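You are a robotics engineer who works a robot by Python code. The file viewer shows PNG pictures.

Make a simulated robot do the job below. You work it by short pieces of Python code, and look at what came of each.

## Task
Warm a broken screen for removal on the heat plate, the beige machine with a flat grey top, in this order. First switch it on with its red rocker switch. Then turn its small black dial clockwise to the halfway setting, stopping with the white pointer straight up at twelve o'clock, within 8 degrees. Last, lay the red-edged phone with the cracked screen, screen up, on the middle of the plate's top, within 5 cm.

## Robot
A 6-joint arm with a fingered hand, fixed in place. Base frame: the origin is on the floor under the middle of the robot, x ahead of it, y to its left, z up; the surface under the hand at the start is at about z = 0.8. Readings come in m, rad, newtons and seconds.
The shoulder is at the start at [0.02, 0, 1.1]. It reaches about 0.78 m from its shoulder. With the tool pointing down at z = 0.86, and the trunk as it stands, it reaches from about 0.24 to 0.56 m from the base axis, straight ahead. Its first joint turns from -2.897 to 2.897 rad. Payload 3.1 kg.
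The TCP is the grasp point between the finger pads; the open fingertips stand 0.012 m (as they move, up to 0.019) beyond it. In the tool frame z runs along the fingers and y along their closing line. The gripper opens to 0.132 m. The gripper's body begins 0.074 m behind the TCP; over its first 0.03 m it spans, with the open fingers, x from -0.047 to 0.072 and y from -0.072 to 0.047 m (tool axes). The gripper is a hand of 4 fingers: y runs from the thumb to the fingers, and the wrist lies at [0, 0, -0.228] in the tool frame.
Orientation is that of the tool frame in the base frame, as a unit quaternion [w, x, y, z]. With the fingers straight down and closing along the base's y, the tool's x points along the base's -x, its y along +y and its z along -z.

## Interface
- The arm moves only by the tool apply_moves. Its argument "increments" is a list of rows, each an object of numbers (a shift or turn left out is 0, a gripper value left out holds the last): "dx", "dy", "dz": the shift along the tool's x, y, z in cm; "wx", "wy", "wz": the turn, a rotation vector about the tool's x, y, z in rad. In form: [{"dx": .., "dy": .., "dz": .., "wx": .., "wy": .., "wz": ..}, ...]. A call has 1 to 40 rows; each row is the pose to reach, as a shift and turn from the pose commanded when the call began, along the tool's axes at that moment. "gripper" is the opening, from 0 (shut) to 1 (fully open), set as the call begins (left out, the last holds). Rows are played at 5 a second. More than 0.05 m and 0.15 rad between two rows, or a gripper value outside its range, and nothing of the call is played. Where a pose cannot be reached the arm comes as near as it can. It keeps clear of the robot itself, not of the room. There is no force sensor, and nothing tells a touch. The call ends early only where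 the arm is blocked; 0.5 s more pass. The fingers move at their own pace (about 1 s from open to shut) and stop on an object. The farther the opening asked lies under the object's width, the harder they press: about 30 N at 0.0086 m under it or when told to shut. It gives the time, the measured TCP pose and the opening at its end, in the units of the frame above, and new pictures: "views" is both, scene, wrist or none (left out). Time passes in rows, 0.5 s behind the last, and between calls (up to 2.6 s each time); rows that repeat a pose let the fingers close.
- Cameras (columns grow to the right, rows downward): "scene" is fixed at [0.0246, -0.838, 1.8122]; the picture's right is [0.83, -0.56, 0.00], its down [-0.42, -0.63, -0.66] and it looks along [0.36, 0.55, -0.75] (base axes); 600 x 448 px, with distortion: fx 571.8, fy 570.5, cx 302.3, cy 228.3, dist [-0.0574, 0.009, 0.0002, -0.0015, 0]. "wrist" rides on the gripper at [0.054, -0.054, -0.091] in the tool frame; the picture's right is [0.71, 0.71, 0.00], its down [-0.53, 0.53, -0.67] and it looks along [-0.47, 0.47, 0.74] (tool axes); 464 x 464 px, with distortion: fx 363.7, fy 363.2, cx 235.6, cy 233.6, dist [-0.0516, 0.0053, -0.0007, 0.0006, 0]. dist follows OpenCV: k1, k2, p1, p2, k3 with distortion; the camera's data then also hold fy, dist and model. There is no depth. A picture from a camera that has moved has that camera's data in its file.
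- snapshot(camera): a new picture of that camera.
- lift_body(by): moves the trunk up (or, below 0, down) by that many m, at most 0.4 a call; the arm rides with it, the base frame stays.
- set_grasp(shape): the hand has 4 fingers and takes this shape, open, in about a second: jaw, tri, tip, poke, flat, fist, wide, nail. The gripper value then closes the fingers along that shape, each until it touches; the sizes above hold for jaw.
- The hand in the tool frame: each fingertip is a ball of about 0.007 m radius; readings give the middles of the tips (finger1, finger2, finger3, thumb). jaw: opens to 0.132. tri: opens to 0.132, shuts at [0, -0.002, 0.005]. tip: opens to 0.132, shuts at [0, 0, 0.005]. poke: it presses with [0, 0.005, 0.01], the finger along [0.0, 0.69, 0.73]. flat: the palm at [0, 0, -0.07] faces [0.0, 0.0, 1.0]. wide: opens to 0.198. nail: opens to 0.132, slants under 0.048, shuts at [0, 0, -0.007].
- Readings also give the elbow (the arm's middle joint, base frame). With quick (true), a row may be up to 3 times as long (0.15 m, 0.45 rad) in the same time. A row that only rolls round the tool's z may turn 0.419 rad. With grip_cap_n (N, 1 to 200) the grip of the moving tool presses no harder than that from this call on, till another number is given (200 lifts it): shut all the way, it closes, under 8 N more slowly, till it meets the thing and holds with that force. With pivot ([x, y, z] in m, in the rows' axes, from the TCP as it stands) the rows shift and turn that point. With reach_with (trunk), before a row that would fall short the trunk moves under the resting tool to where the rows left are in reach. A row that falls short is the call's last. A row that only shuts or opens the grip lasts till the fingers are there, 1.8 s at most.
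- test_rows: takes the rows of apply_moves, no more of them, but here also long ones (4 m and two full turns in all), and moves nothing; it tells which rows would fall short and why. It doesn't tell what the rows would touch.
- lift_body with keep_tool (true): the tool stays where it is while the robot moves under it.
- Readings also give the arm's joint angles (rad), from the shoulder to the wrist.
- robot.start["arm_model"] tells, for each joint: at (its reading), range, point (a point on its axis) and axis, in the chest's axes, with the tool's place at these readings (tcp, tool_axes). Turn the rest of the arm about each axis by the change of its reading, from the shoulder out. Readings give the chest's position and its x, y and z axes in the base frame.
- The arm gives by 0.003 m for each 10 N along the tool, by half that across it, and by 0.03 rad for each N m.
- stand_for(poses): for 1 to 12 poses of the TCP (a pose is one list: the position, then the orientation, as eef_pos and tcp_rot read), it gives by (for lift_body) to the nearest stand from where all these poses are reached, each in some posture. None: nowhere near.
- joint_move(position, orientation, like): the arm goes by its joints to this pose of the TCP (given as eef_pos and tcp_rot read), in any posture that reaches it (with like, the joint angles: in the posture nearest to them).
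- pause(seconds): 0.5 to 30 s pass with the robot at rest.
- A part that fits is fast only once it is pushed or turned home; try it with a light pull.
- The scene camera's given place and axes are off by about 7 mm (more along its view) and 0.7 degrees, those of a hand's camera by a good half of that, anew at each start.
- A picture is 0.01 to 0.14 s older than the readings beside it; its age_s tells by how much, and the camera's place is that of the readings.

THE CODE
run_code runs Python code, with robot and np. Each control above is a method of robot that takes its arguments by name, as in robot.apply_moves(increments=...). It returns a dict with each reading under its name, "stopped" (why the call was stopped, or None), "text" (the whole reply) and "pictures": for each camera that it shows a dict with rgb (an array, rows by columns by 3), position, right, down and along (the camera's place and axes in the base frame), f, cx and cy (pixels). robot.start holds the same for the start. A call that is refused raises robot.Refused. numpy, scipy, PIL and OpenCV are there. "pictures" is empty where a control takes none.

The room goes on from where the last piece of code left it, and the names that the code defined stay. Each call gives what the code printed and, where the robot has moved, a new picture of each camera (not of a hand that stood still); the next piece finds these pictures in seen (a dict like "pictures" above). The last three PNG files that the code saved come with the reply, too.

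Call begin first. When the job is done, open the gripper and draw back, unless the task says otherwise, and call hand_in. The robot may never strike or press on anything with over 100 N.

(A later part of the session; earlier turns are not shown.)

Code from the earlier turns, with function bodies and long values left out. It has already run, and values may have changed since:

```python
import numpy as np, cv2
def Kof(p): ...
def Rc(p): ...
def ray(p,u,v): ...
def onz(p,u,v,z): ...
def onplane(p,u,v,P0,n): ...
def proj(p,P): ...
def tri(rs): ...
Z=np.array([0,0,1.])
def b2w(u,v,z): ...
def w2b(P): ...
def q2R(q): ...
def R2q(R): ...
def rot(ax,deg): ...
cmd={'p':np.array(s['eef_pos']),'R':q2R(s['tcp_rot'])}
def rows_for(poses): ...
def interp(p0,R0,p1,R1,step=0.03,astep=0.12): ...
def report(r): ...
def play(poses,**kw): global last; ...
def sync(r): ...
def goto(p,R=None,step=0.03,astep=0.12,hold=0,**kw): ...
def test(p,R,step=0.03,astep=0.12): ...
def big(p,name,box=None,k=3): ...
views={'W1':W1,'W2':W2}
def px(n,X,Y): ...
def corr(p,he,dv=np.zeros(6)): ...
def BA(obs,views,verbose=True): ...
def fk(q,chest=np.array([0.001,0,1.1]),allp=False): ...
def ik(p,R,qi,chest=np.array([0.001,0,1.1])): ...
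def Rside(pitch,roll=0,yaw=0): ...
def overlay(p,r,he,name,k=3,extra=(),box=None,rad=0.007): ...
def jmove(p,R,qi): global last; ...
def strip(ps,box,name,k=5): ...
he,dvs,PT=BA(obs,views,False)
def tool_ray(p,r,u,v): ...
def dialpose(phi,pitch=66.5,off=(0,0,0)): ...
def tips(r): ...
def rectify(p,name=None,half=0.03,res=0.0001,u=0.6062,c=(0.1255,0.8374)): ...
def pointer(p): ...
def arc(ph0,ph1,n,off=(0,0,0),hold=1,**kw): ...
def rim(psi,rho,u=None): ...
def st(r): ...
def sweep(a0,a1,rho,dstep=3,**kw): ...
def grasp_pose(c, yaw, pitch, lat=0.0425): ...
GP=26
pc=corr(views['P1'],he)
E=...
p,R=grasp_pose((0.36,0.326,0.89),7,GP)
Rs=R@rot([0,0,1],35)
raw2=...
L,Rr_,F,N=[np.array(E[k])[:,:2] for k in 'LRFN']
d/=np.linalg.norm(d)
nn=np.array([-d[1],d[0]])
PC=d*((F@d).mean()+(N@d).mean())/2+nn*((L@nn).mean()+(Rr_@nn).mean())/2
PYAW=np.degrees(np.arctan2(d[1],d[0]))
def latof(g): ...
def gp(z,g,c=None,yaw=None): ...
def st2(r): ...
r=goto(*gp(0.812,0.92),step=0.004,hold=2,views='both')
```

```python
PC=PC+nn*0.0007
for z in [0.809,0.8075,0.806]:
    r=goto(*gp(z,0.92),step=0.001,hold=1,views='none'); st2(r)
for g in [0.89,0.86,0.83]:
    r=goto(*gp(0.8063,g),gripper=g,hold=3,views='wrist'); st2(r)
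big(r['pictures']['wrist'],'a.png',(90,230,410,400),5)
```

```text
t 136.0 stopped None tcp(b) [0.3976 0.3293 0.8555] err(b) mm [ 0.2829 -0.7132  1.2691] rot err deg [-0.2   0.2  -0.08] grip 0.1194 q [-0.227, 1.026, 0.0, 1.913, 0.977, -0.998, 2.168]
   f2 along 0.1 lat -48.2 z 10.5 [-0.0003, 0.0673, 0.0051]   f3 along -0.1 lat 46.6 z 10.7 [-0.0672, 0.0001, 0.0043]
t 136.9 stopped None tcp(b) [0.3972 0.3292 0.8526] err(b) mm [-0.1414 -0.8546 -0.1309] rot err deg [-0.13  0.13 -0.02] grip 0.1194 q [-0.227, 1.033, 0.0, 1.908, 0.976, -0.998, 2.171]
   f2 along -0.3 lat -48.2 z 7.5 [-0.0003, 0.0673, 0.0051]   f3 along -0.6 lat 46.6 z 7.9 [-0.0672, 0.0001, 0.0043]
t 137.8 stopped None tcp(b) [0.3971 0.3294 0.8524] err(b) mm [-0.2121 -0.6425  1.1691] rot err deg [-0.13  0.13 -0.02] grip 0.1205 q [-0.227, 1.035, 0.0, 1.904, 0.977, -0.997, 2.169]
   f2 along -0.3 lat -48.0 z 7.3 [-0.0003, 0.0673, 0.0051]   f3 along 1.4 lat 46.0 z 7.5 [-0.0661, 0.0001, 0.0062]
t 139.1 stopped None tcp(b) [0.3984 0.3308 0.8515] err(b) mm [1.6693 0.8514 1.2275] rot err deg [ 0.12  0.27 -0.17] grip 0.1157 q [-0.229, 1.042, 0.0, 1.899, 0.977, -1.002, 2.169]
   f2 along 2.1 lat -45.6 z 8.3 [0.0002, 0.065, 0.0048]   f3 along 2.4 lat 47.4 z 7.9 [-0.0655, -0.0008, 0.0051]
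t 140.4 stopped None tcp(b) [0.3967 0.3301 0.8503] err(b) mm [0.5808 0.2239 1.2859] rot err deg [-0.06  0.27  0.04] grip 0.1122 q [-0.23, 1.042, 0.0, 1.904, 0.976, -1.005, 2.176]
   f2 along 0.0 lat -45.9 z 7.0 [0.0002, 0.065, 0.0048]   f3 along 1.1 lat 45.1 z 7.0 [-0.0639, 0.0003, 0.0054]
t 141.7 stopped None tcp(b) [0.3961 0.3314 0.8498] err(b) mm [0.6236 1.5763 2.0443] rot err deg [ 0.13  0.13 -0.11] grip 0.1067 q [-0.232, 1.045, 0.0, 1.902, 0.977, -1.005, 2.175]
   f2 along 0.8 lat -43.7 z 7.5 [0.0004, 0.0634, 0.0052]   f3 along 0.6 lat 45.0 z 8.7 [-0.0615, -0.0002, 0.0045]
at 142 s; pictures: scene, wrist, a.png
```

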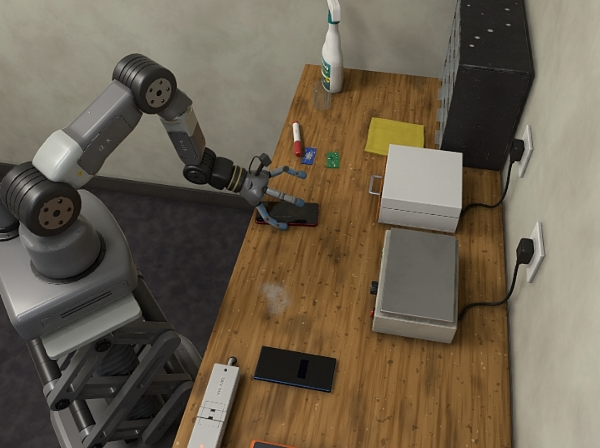

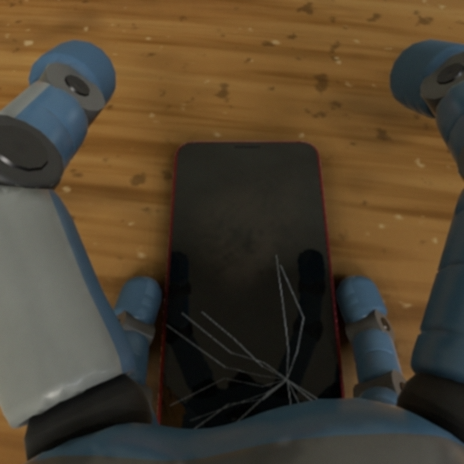

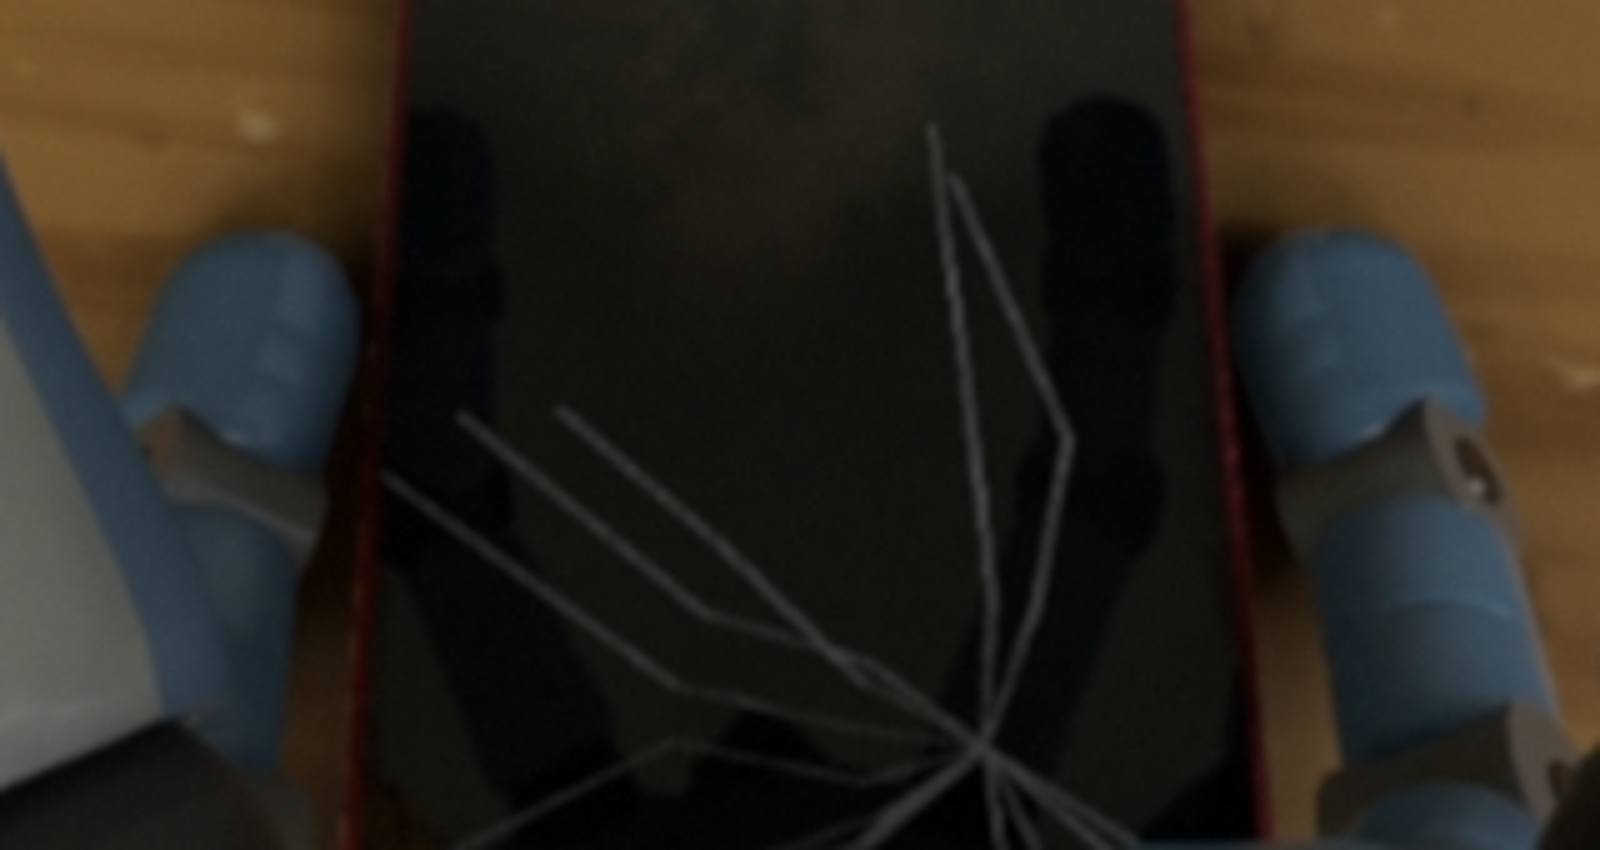

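```python
r=goto(*gp(0.8052,0.82),hold=2,views='none'); st2(r)
r=goto(*gp(0.8052,0.80),gripper=0.795,hold=3,views='none'); st2(r)
r=goto(*gp(0.8052,0.795),gripper=0.76,hold=3,views='none'); st2(r)
r=goto(*gp(0.8052,0.795),gripper=0.70,hold=4,views='both'); st2(r); print(r['fingertips'])
big(r['pictures']['wrist'],'a.png',(90,230,410,400),5); big(r['pictures']['scene'],'b.png',(210,150,340,250),9)
```

```text
t 142.5 stopped None tcp(b) [0.3953 0.3292 0.8488] err(b) mm [ 0.0487 -0.5892  2.5637] rot err deg [-0.02  0.26 -0.23] grip 0.1095 q [-0.234, 1.049, 0.0, 1.901, 0.981, -1.005, 2.173]
   f2 along -0.1 lat -44.3 z 6.8 [-0.0005, 0.0621, 0.0054]   f3 along 0.8 lat 42.6 z 7.1 [-0.0613, -0.0001, 0.0058]
t 143.9 stopped None tcp(b) [0.3948 0.3307 0.8482] err(b) mm [-0.1113  1.0196  2.8027] rot err deg [-0.01  0.34 -0.16] grip 0.1033 q [-0.234, 1.054, 0.0, 1.899, 0.976, -1.011, 2.182]
   f2 along 0.0 lat -40.8 z 8.0 [-0.0005, 0.0595, 0.005]   f3 along 0.8 lat 42.2 z 8.2 [-0.0587, 0.0002, 0.0052]
t 145.1 stopped None tcp(b) [0.394  0.3308 0.8462] err(b) mm [-0.7877  1.1036  1.0124] rot err deg [ 0.06  0.2  -0.17] grip 0.1003 q [-0.234, 1.056, 0.0, 1.899, 0.976, -1.009, 2.183]
   f2 along -0.2 lat -39.6 z 7.7 [0.0, 0.0575, 0.0047]   f3 along 0.2 lat 40.9 z 7.3 [-0.0569, 0.0005, 0.0051]
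t 147.0 stopped None tcp(b) [0.3955 0.3301 0.8454] err(b) mm [0.6972 0.4672 0.2124] rot err deg [ 0.01  0.07 -0.03] grip 0.095 q [-0.234, 1.059, 0.0, 1.899, 0.974, -1.009, 2.185]
   f2 along 1.5 lat -39.3 z 8.0 [0.0001, 0.0559, 0.0045]   f3 along 1.7 lat 39.4 z 7.0 [-0.056, 0.0008, 0.0051]
[[0.0533, 0.0001, 0.0051], [0.0001, 0.0559, 0.0045], [-0.056, 0.0008, 0.0051], [-0.0002, -0.0532, 0.0051]]
at 147 s; pictures: scene, wrist, a.png, b.png
```

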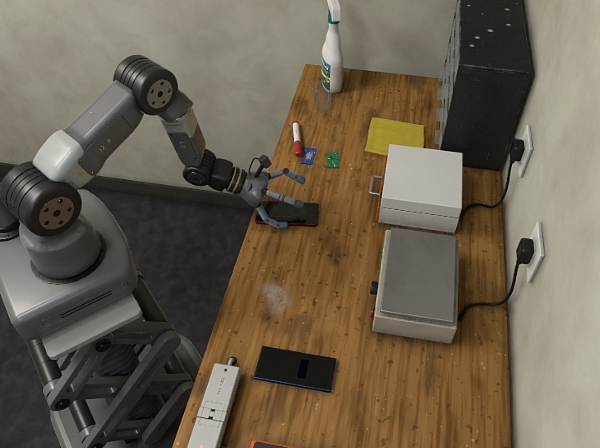

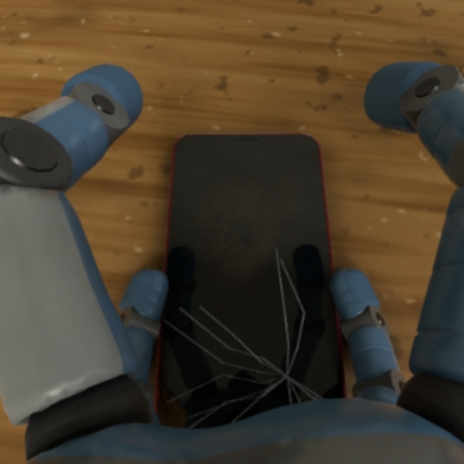

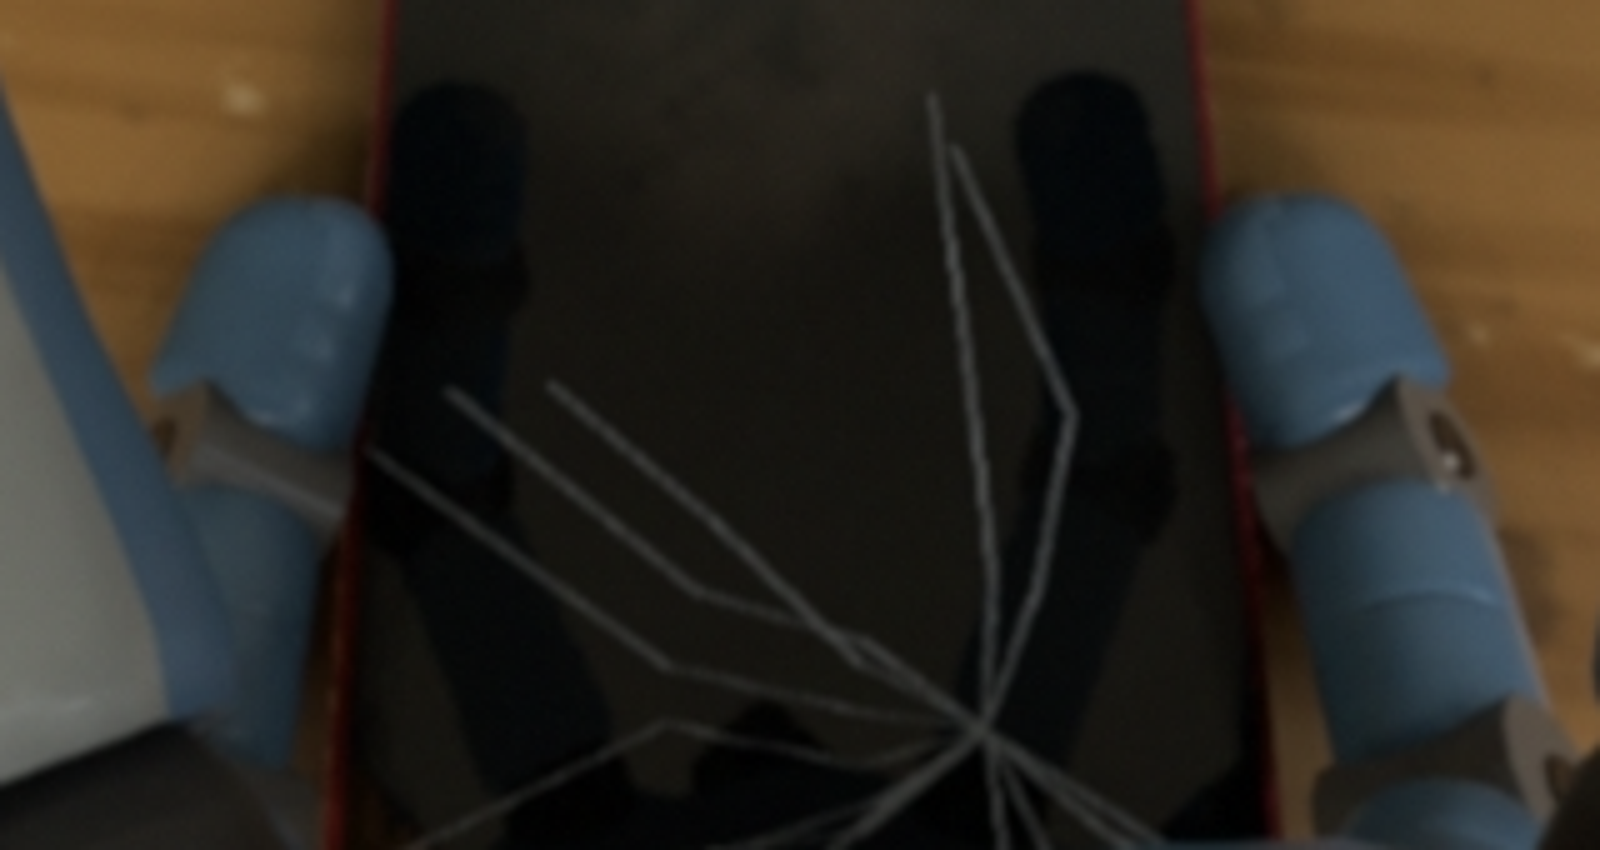

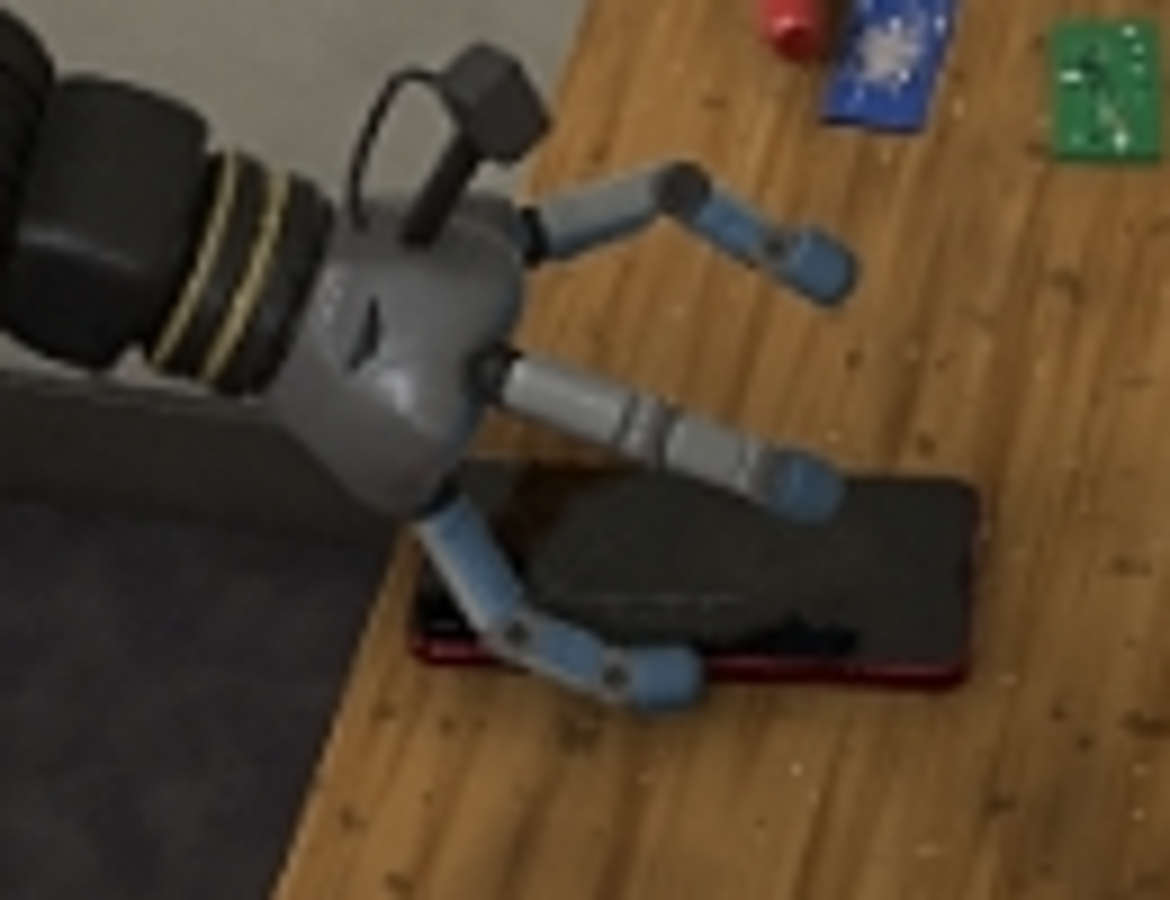

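```python
G0=r['pictures']['wrist']; p_grip=cmd['p'].copy()
r=goto(p_grip+Z*0.008,step=0.002,hold=3,views='both'); st2(r); print(r['fingertips'])
strip([G0,r['pictures']['wrist']],(110,110,400,440),'a.png',3); big(r['pictures']['scene'],'b.png',(210,150,340,250),9)
```

```text
t 149.1 stopped None tcp(b) [0.3944 0.3299 0.8533] err(b) mm [-0.3634  0.255   0.1124] rot err deg [-0.08  0.27 -0.16] grip 0.095 q [-0.234, 1.033, 0.0, 1.913, 0.981, -1.004, 2.173]
   f2 along 1.0 lat -39.4 z 15.9 [0.0002, 0.0557, 0.0051]   f3 along 0.8 lat 39.2 z 14.8 [-0.056, 0.0008, 0.0051]
[[0.0533, 0.0001, 0.0051], [0.0002, 0.0557, 0.0051], [-0.056, 0.0008, 0.0051], [-0.0002, -0.0532, 0.0051]]
at 149 s; pictures: scene, wrist, a.png, b.png
```

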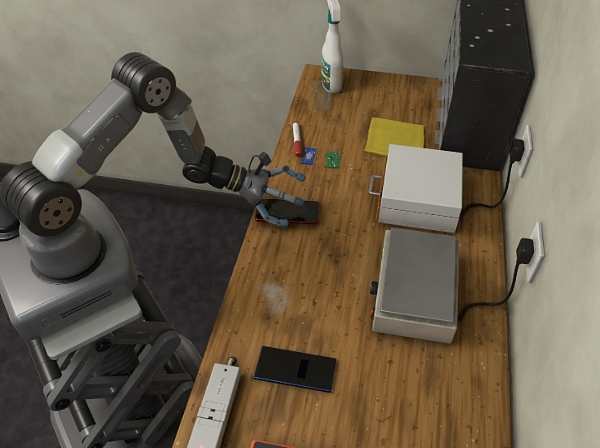

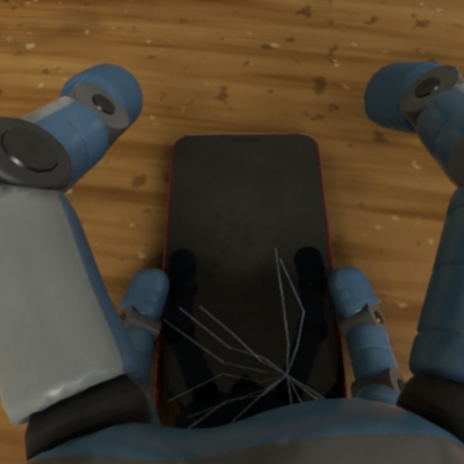

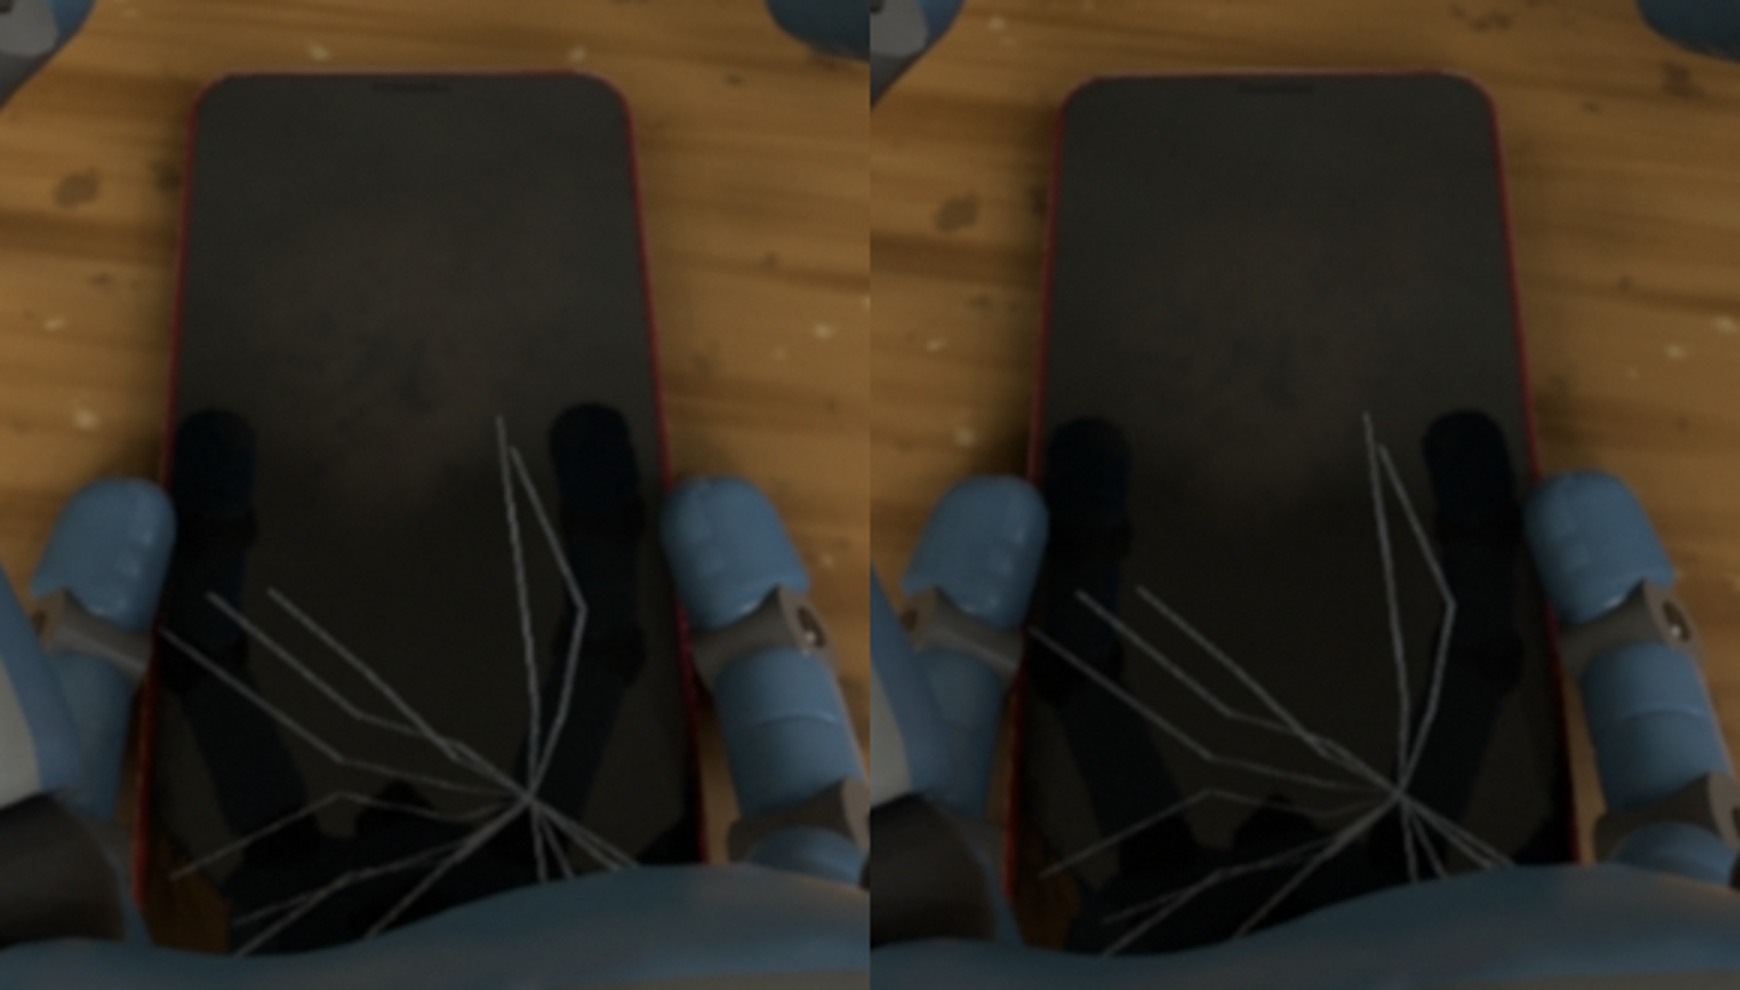

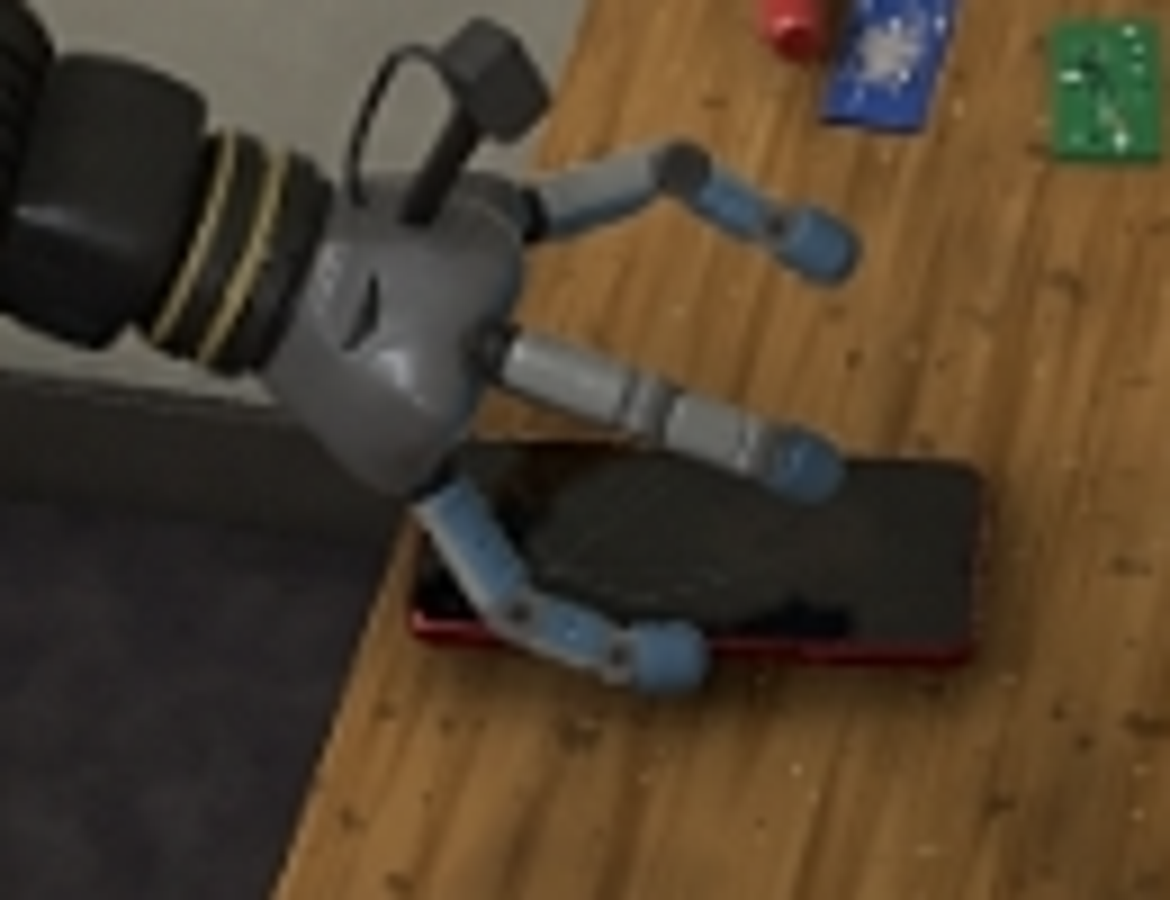

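```python
def shift(a,b,box=(190,300,330,395)):
    A=cv2.cvtColor(a['rgb'],cv2.COLOR_RGB2GRAY).astype(np.float32); Bm=cv2.cvtColor(b['rgb'],cv2.COLOR_RGB2GRAY).astype(np.float32)
    hp=lambda x:np.clip(x-cv2.GaussianBlur(x,(0,0),3),0,None)
    T=hp(A)[box[1]:box[3],box[0]:box[2]]; S=hp(Bm)[box[1]-12:box[3]+12,box[0]-12:box[2]+12]
    m=cv2.matchTemplate(S,T,cv2.TM_CCOEFF_NORMED); _,mx,_,loc=cv2.minMaxLoc(m); return loc[0]-12,loc[1]-12,round(mx,2)
G1=r['pictures']['wrist']
r=goto(p_grip+Z*0.012,step=0.002,hold=20,views='wrist'); st2(r); sh=shift(G1,r['pictures']['wrist']); print(sh)
LAT=0.0395
def carry(u,v,z,yaw): return grasp_pose((u,v,z),yaw,GP,LAT)
print(w2b(cmd['p']),w2b(carry(PC[0],PC[1],0.8195,PYAW)[0]))
if max(abs(sh[0]),abs(sh[1]))<=1:
    r=goto(*carry(0.49,0.175,0.822,3),step=0.008,astep=0.03,hold=1,views='both'); st2(r); print(shift(G1,r['pictures']['wrist']))
    strip([G1,r['pictures']['wrist']],(110,110,400,440),'a.png',3)
```

```text
t 153.9 stopped None tcp(b) [0.3943 0.3301 0.8575] err(b) mm [-0.5049  0.3965  0.3124] rot err deg [-0.08  0.27 -0.16] grip 0.0945 q [-0.234, 1.019, 0.0, 1.923, 0.983, -1.0, 2.169]
   f2 along 0.9 lat -39.2 z 20.1 [0.0002, 0.0557, 0.0051]   f3 along 0.9 lat 39.2 z 20.4 [-0.0549, 0.0, 0.0047]
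(1, 0, 0.89)
[0.3948 0.3297 0.8572] [0.3937 0.3295 0.8572]
t 159.0 stopped None tcp(b) [0.5029 0.1754 0.8595] err(b) mm [ 0.0902 -0.3086 -0.1942] rot err deg [-0.01  0.03 -0.36] grip 0.0945 q [0.3, 0.988, 0.0, 2.009, 0.469, -0.986, 2.279]
   f2 along 85.5 lat -205.7 z 22.2 [0.0002, 0.0557, 0.0051]   f3 along 91.3 lat -127.6 z 22.3 [-0.0549, 0.0, 0.0047]
(0, -1, 0.92)
at 159 s; pictures: scene, wrist, a.png
```

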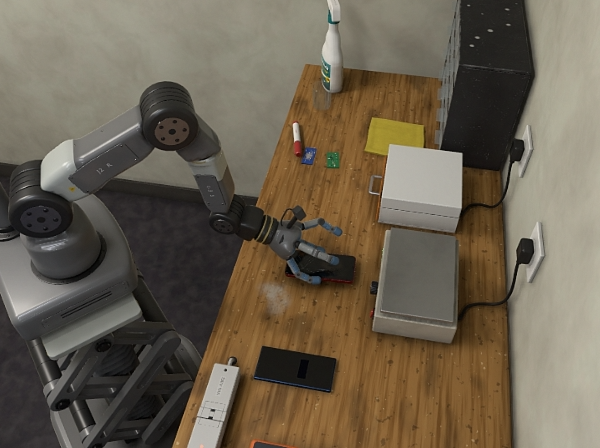

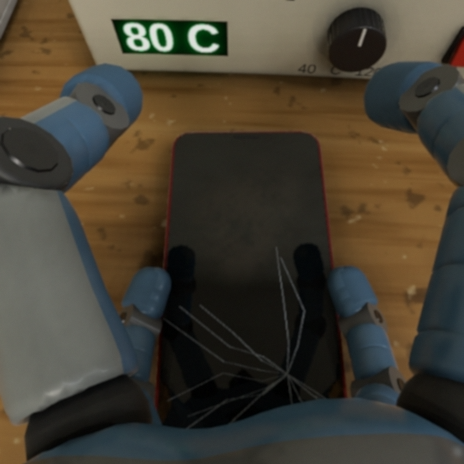

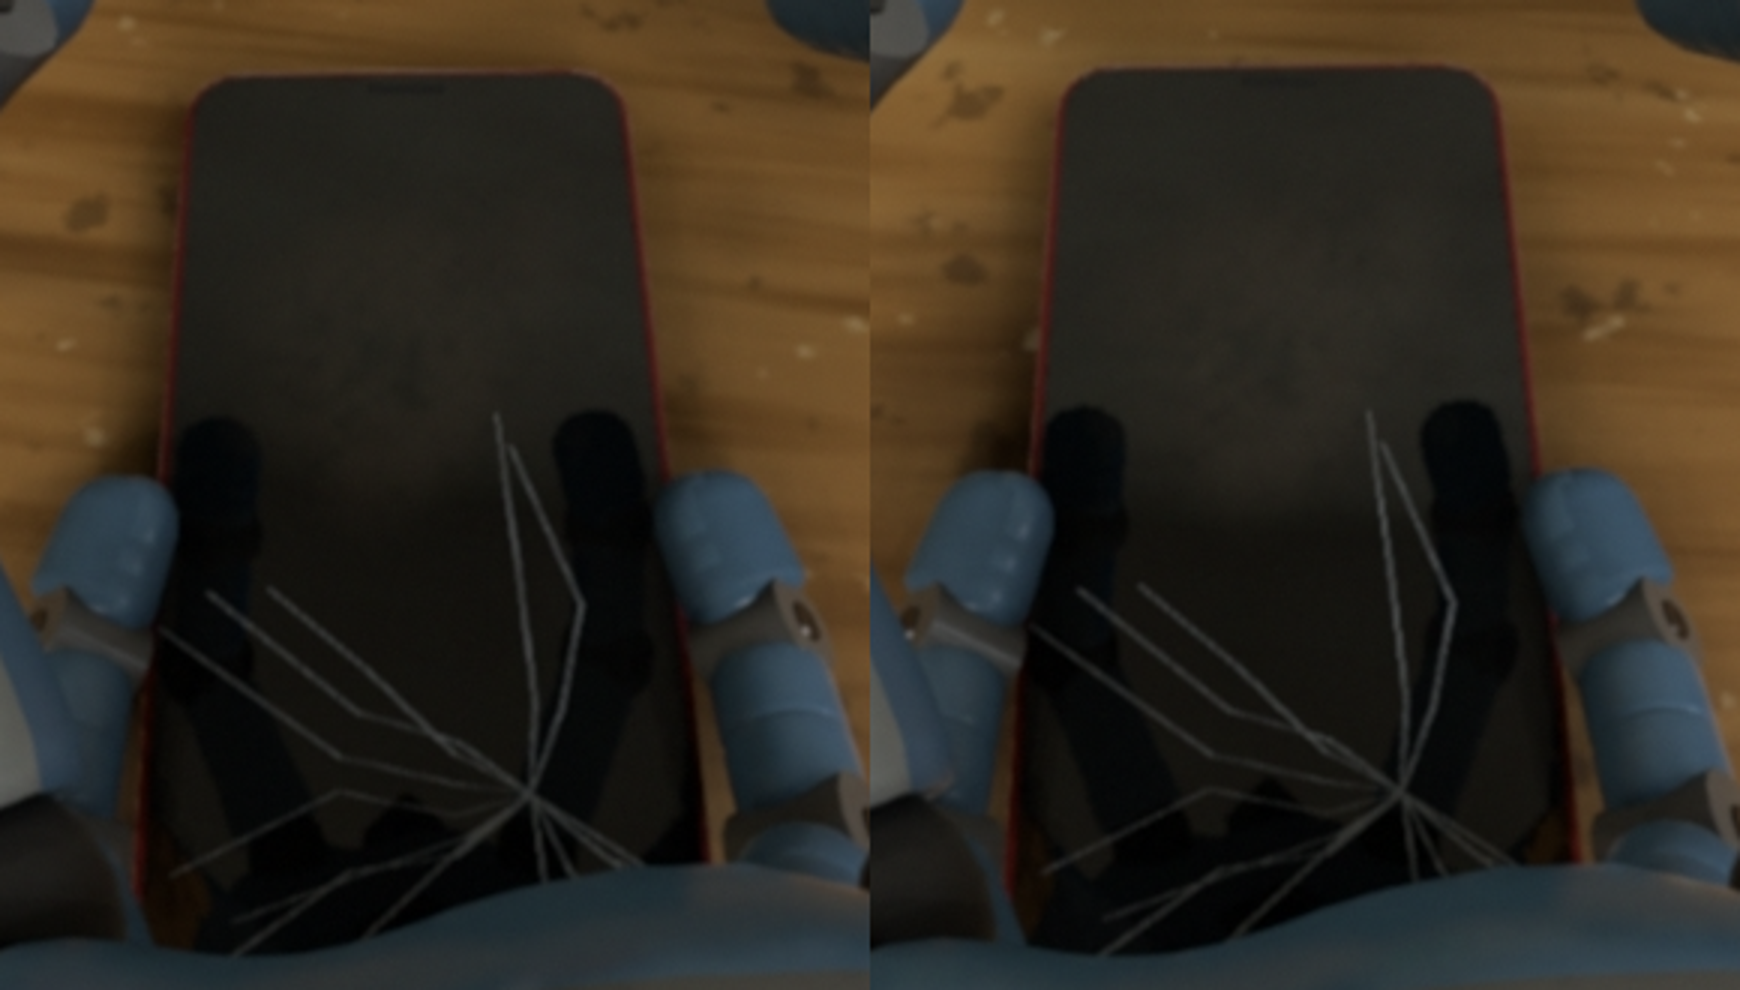

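```python
r=goto(*carry(0.505,0.157,0.903,0.5),step=0.008,astep=0.03,hold=1,views='both'); print(shift(G1,r['pictures']['wrist']))
test(*carry(0.702,0.157,0.900,0.5),step=0.008)
for u in [0.55,0.6,0.65,0.68,0.702]:
    print(u,ik(*carry(u,0.157,0.90,0.5),r['joint angles'])[0])
print(ik(*carry(0.702,0.157,0.883,0.5),[0.5,1.2,0,0.9,1,-0.3,1.4])[0])
big(r['pictures']['scene'],'b.png',(240,170,470,350),5)
```

```text
t 161.9 stopped None tcp(b) [0.5188 0.1569 0.94  ] err(b) mm [ 0.983  -0.2049 -0.6942] rot err deg [-0.08 -0.09 -0.07] grip 0.0945 q [0.349, 0.721, 0.0, 2.073, 0.543, -0.805, 2.159]
(0, -1, 0.92)
every row is in reach
fingertips at the last pose, as now bent (base frame): [[0.605, -0.436, 0.969], [0.58, -0.413, 0.9], [0.635, -0.358, 0.9], [0.658, -0.382, 0.969]]
0.55 [ 0.3938  0.8117  0.      1.8729  0.5443 -0.7059  2.0987]
0.6 [ 0.4394  0.9142  0.      1.6272  0.5816 -0.5725  2.0034]
0.65 [ 0.4758  1.0449  0.      1.3321  0.7    -0.4265  1.8367]
0.68 [ 0.4943  1.1464  0.      1.1114  0.8757 -0.3324  1.6343]
0.702 [ 0.5066  1.2427  0.      0.9066  1.1513 -0.2659  1.3387]
[ 0.5066  1.2883 -0.      0.8799  1.0899 -0.2741  1.4024]
at 162 s; pictures: scene, wrist, b.png
```

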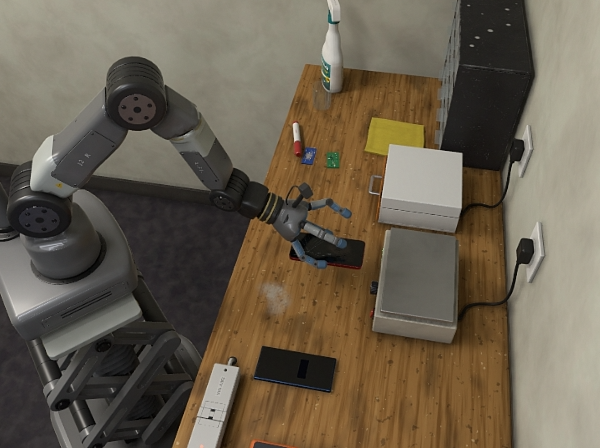

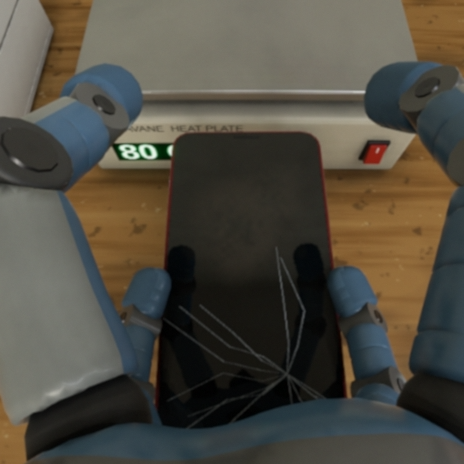

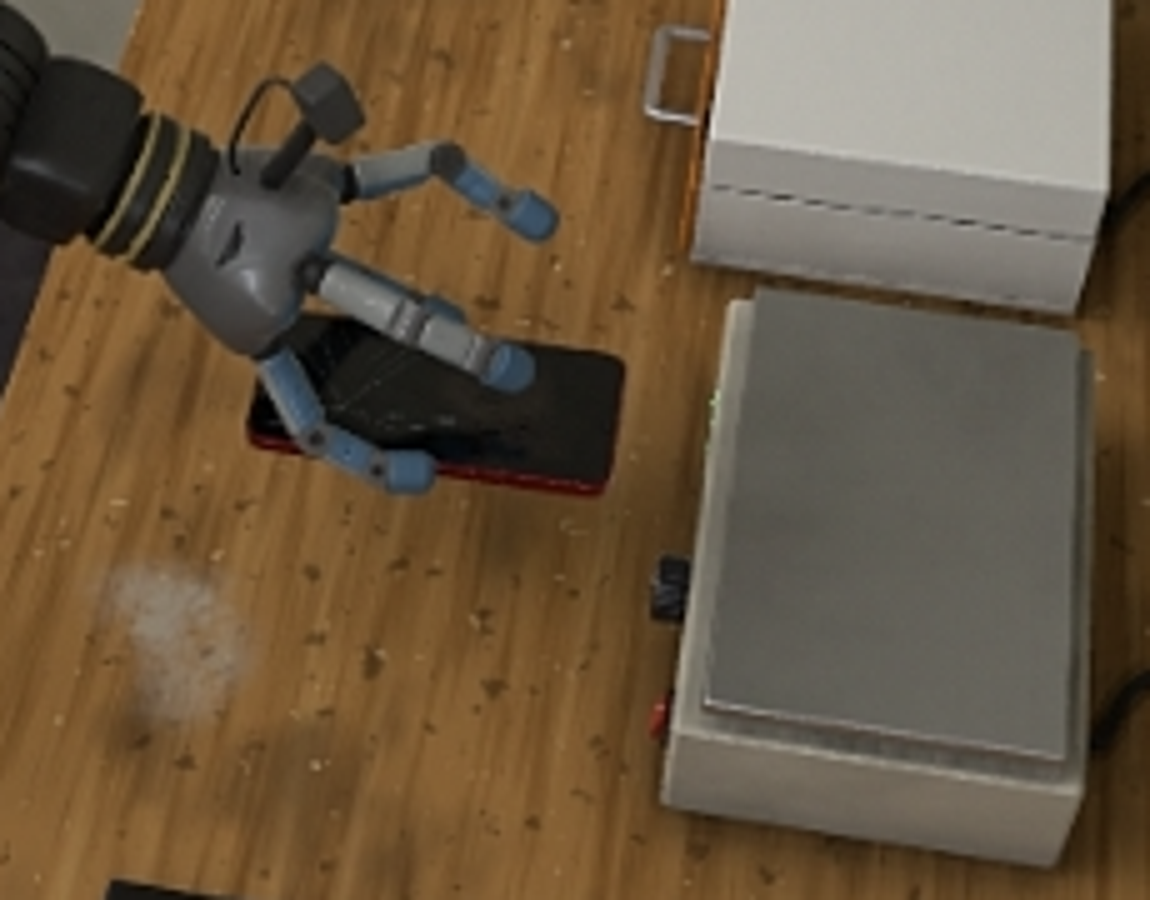

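```python
r=goto(*carry(0.67,0.157,0.901,0.5),step=0.008,views='none')
r=goto(*carry(0.702,0.157,0.895,0.5),step=0.004,hold=2,views='both'); print(shift(G1,r['pictures']['wrist'])); print(tips(r))
big(r['pictures']['scene'],'b.png',(300,190,480,350),6); big(r['pictures']['wrist'],'a.png',None,3)
```

```text
t 166.5 stopped None tcp(b) [0.6848 0.1575 0.939 ] err(b) mm [1.941  0.4315 0.3058] rot err deg [-0.08 -0.09 -0.07] grip 0.0945 q [0.49, 1.103, 0.0, 1.19, 0.815, -0.354, 1.702]
t 168.7 stopped None tcp(b) [0.7152 0.1566 0.9319] err(b) mm [ 0.3466 -0.5584 -0.7942] rot err deg [-0.22 -0.15 -0.2 ] grip 0.0945 q [0.511, 1.25, 0.0, 0.904, 1.138, -0.262, 1.351]
(0, -1, 0.9)
[[0.7367 0.1191 0.9635]
 [0.7028 0.1168 0.8946]
 [0.7018 0.1951 0.8949]
 [0.736  0.1946 0.9631]]
at 169 s; pictures: scene, wrist, b.png, a.png
```

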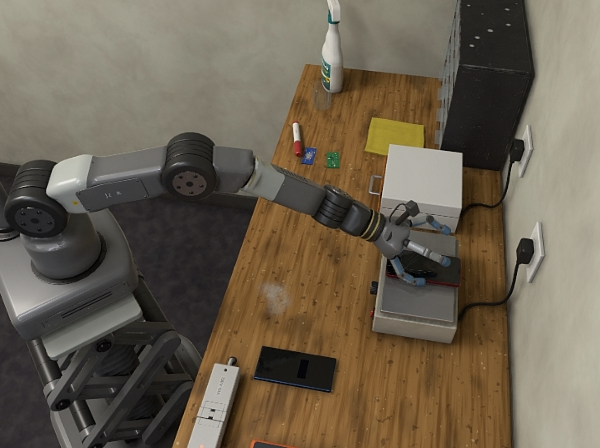

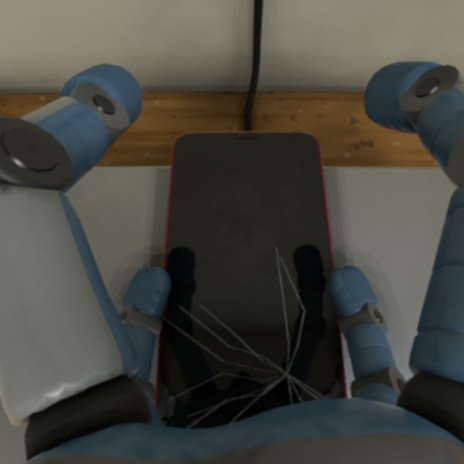

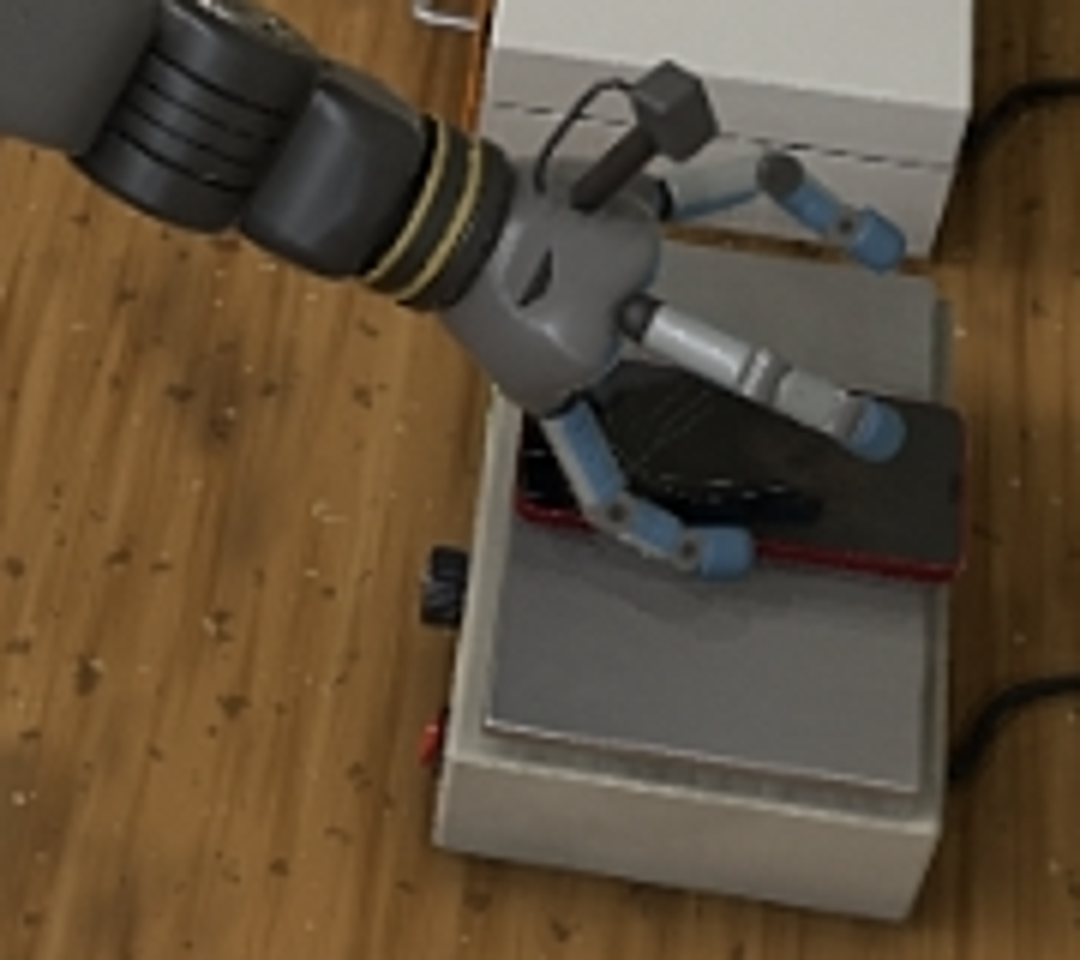

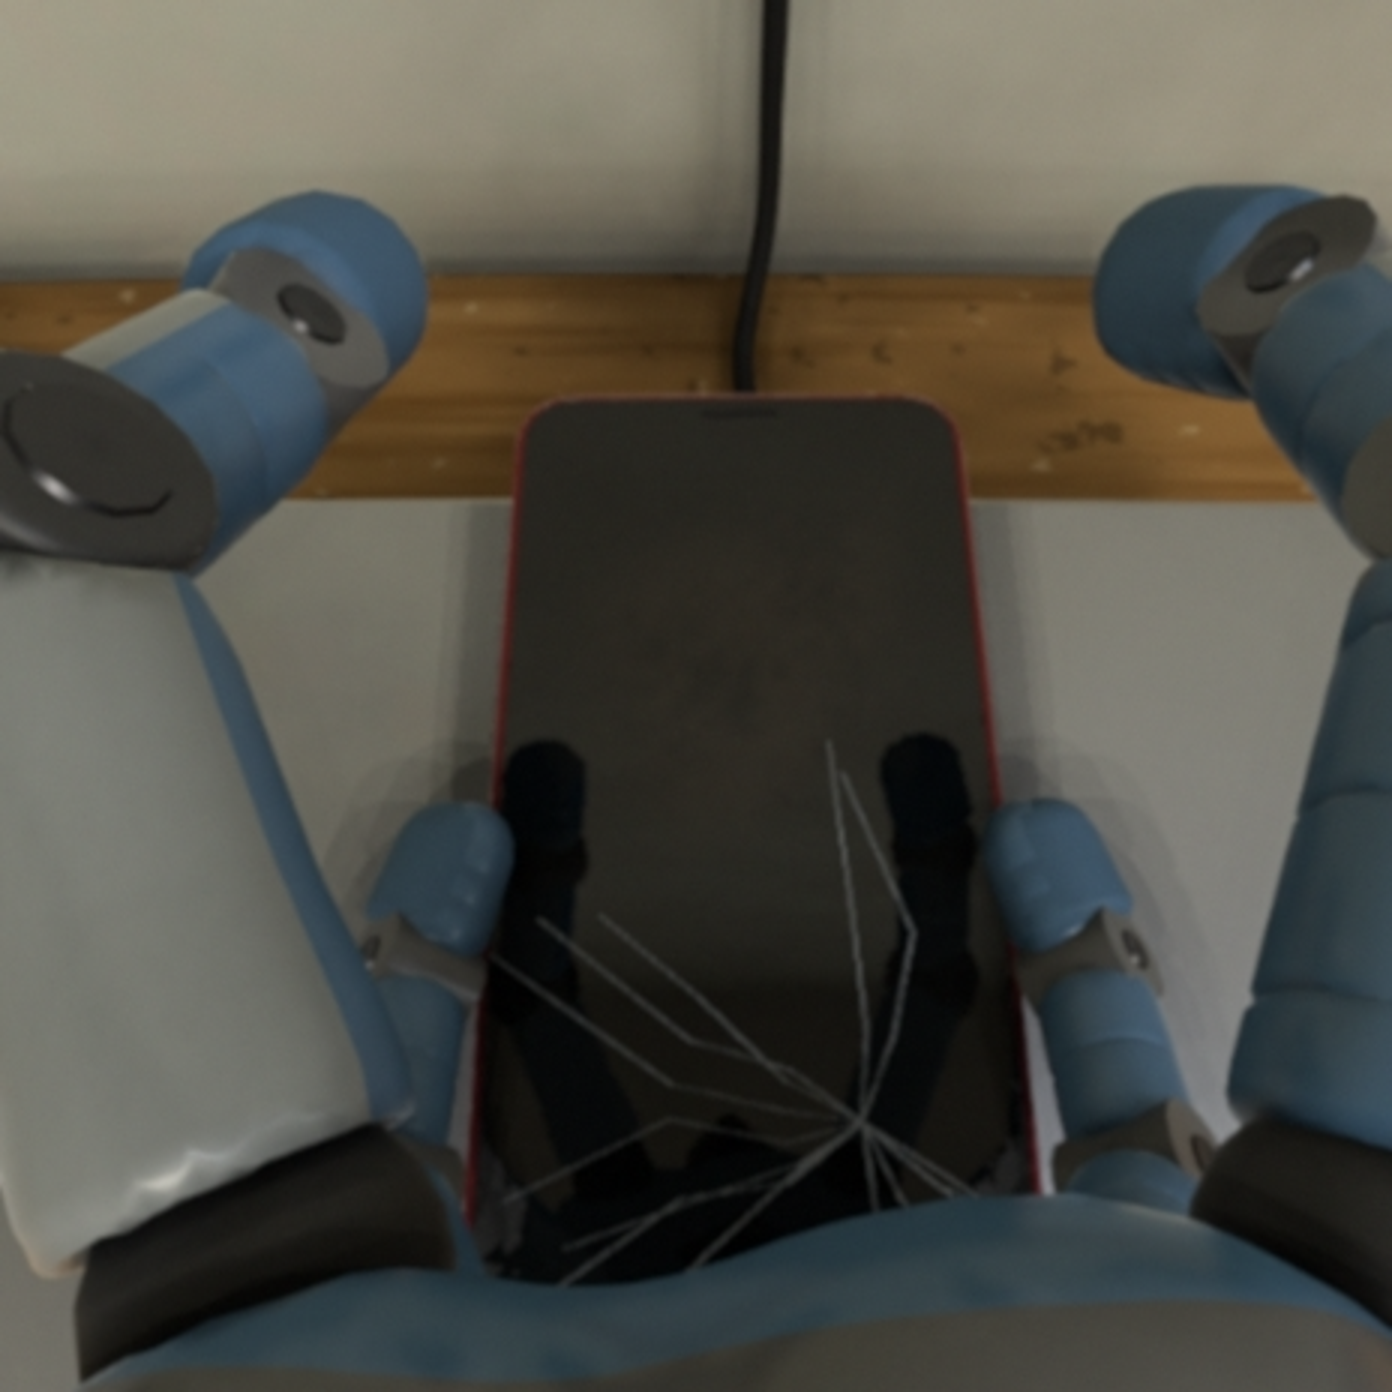

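```python
pc=corr(r['pictures']['wrist'],he)
print('plate back',w2b(onz(pc,*px('x',400,498),0.876)),w2b(onz(pc,*px('x',1100,501),0.876)),'phone far',w2b(onz(pc,*px('x',740,394),0.896)))
C=(0.7015,0.157)
r=goto(*carry(C[0],C[1],0.8850,0.5),step=0.002,hold=2,views='none'); print(tips(r)[1:3])
r=goto(*carry(C[0],C[1],0.8838,0.5),step=0.001,hold=1,views='none'); print(tips(r)[1:3])
for g,z in [(0.76,0.8838),(0.80,0.8842),(0.84,0.8850)]:
    r=goto(*gp(z,g,C,0.5),gripper=g,hold=1,views='none'); print(tips(r)[1:3])
r=goto(*gp(0.893,0.84,C,0.5),step=0.003,hold=1,views='both'); print(tips(r)[1:3]); print(shift(G1,r['pictures']['wrist']))
big(r['pictures']['scene'],'b.png',(300,190,480,350),6); big(r['pictures']['wrist'],'a.png',None,2)
```

```text
plate back [0.7706 0.2177 0.876 ] [0.7713 0.0947 0.876 ] phone far [0.7779 0.1586 0.896 ]
t 171.0 stopped None tcp(b) [0.7161 0.1573 0.9224] err(b) mm [ 1.7658  0.2194 -0.2942] rot err deg [-0.21 -0.15 -0.  ] grip 0.0945 q [0.51, 1.269, 0.0, 0.904, 1.08, -0.271, 1.412]
[[0.7036 0.1177 0.885 ]
 [0.7028 0.196  0.8855]]
t 171.7 stopped None tcp(b) [0.7139 0.1568 0.9228] err(b) mm [-0.4262 -0.2756  1.3058] rot err deg [-0.02 -0.15 -0.21] grip 0.0945 q [0.51, 1.267, 0.0, 0.909, 1.065, -0.274, 1.428]
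[[0.7017 0.1171 0.8854]
 [0.7006 0.1954 0.8858]]
t 173.0 stopped None tcp(b) [0.7134 0.1569 0.9226] err(b) mm [-1.3237 -0.2084  0.2805] rot err deg [-0.28 -0.28 -0.07] grip 0.0988 q [0.508, 1.271, 0.0, 0.902, 1.091, -0.271, 1.401]
[[0.7009 0.1172 0.8852]
 [0.7    0.1956 0.8857]]
t 173.9 stopped None tcp(b) [0.7147 0.1573 0.9227] err(b) mm [-0.8692  0.2087 -1.6973] rot err deg [-0.34 -0.22  0.07] grip 0.1028 q [0.51, 1.271, 0.0, 0.897, 1.103, -0.267, 1.389]
[[0.7024 0.1179 0.8856]
 [0.7026 0.1954 0.8855]]
t 174.8 stopped None tcp(b) [0.7169 0.1578 0.9266] err(b) mm [ 0.5045  0.6965 -0.2752] rot err deg [ 0.06 -0.28 -0.02] grip 0.108 q [0.51, 1.271, 0.0, 0.885, 1.136, -0.264, 1.354]
[[0.7057 0.1178 0.8882]
 [0.7053 0.1969 0.8881]]
t 176.1 stopped None tcp(b) [0.7164 0.1567 0.9357] err(b) mm [ 0.0803 -0.4348  0.8248] rot err deg [ 0.06 -0.28 -0.02] grip 0.1077 q [0.51, 1.248, 0.0, 0.895, 1.175, -0.258, 1.314]
[[0.7045 0.1171 0.8964]
 [0.7035 0.197  0.8965]]
(-4, 1, 0.64)
at 176 s; pictures: scene, wrist, b.png, a.png
```

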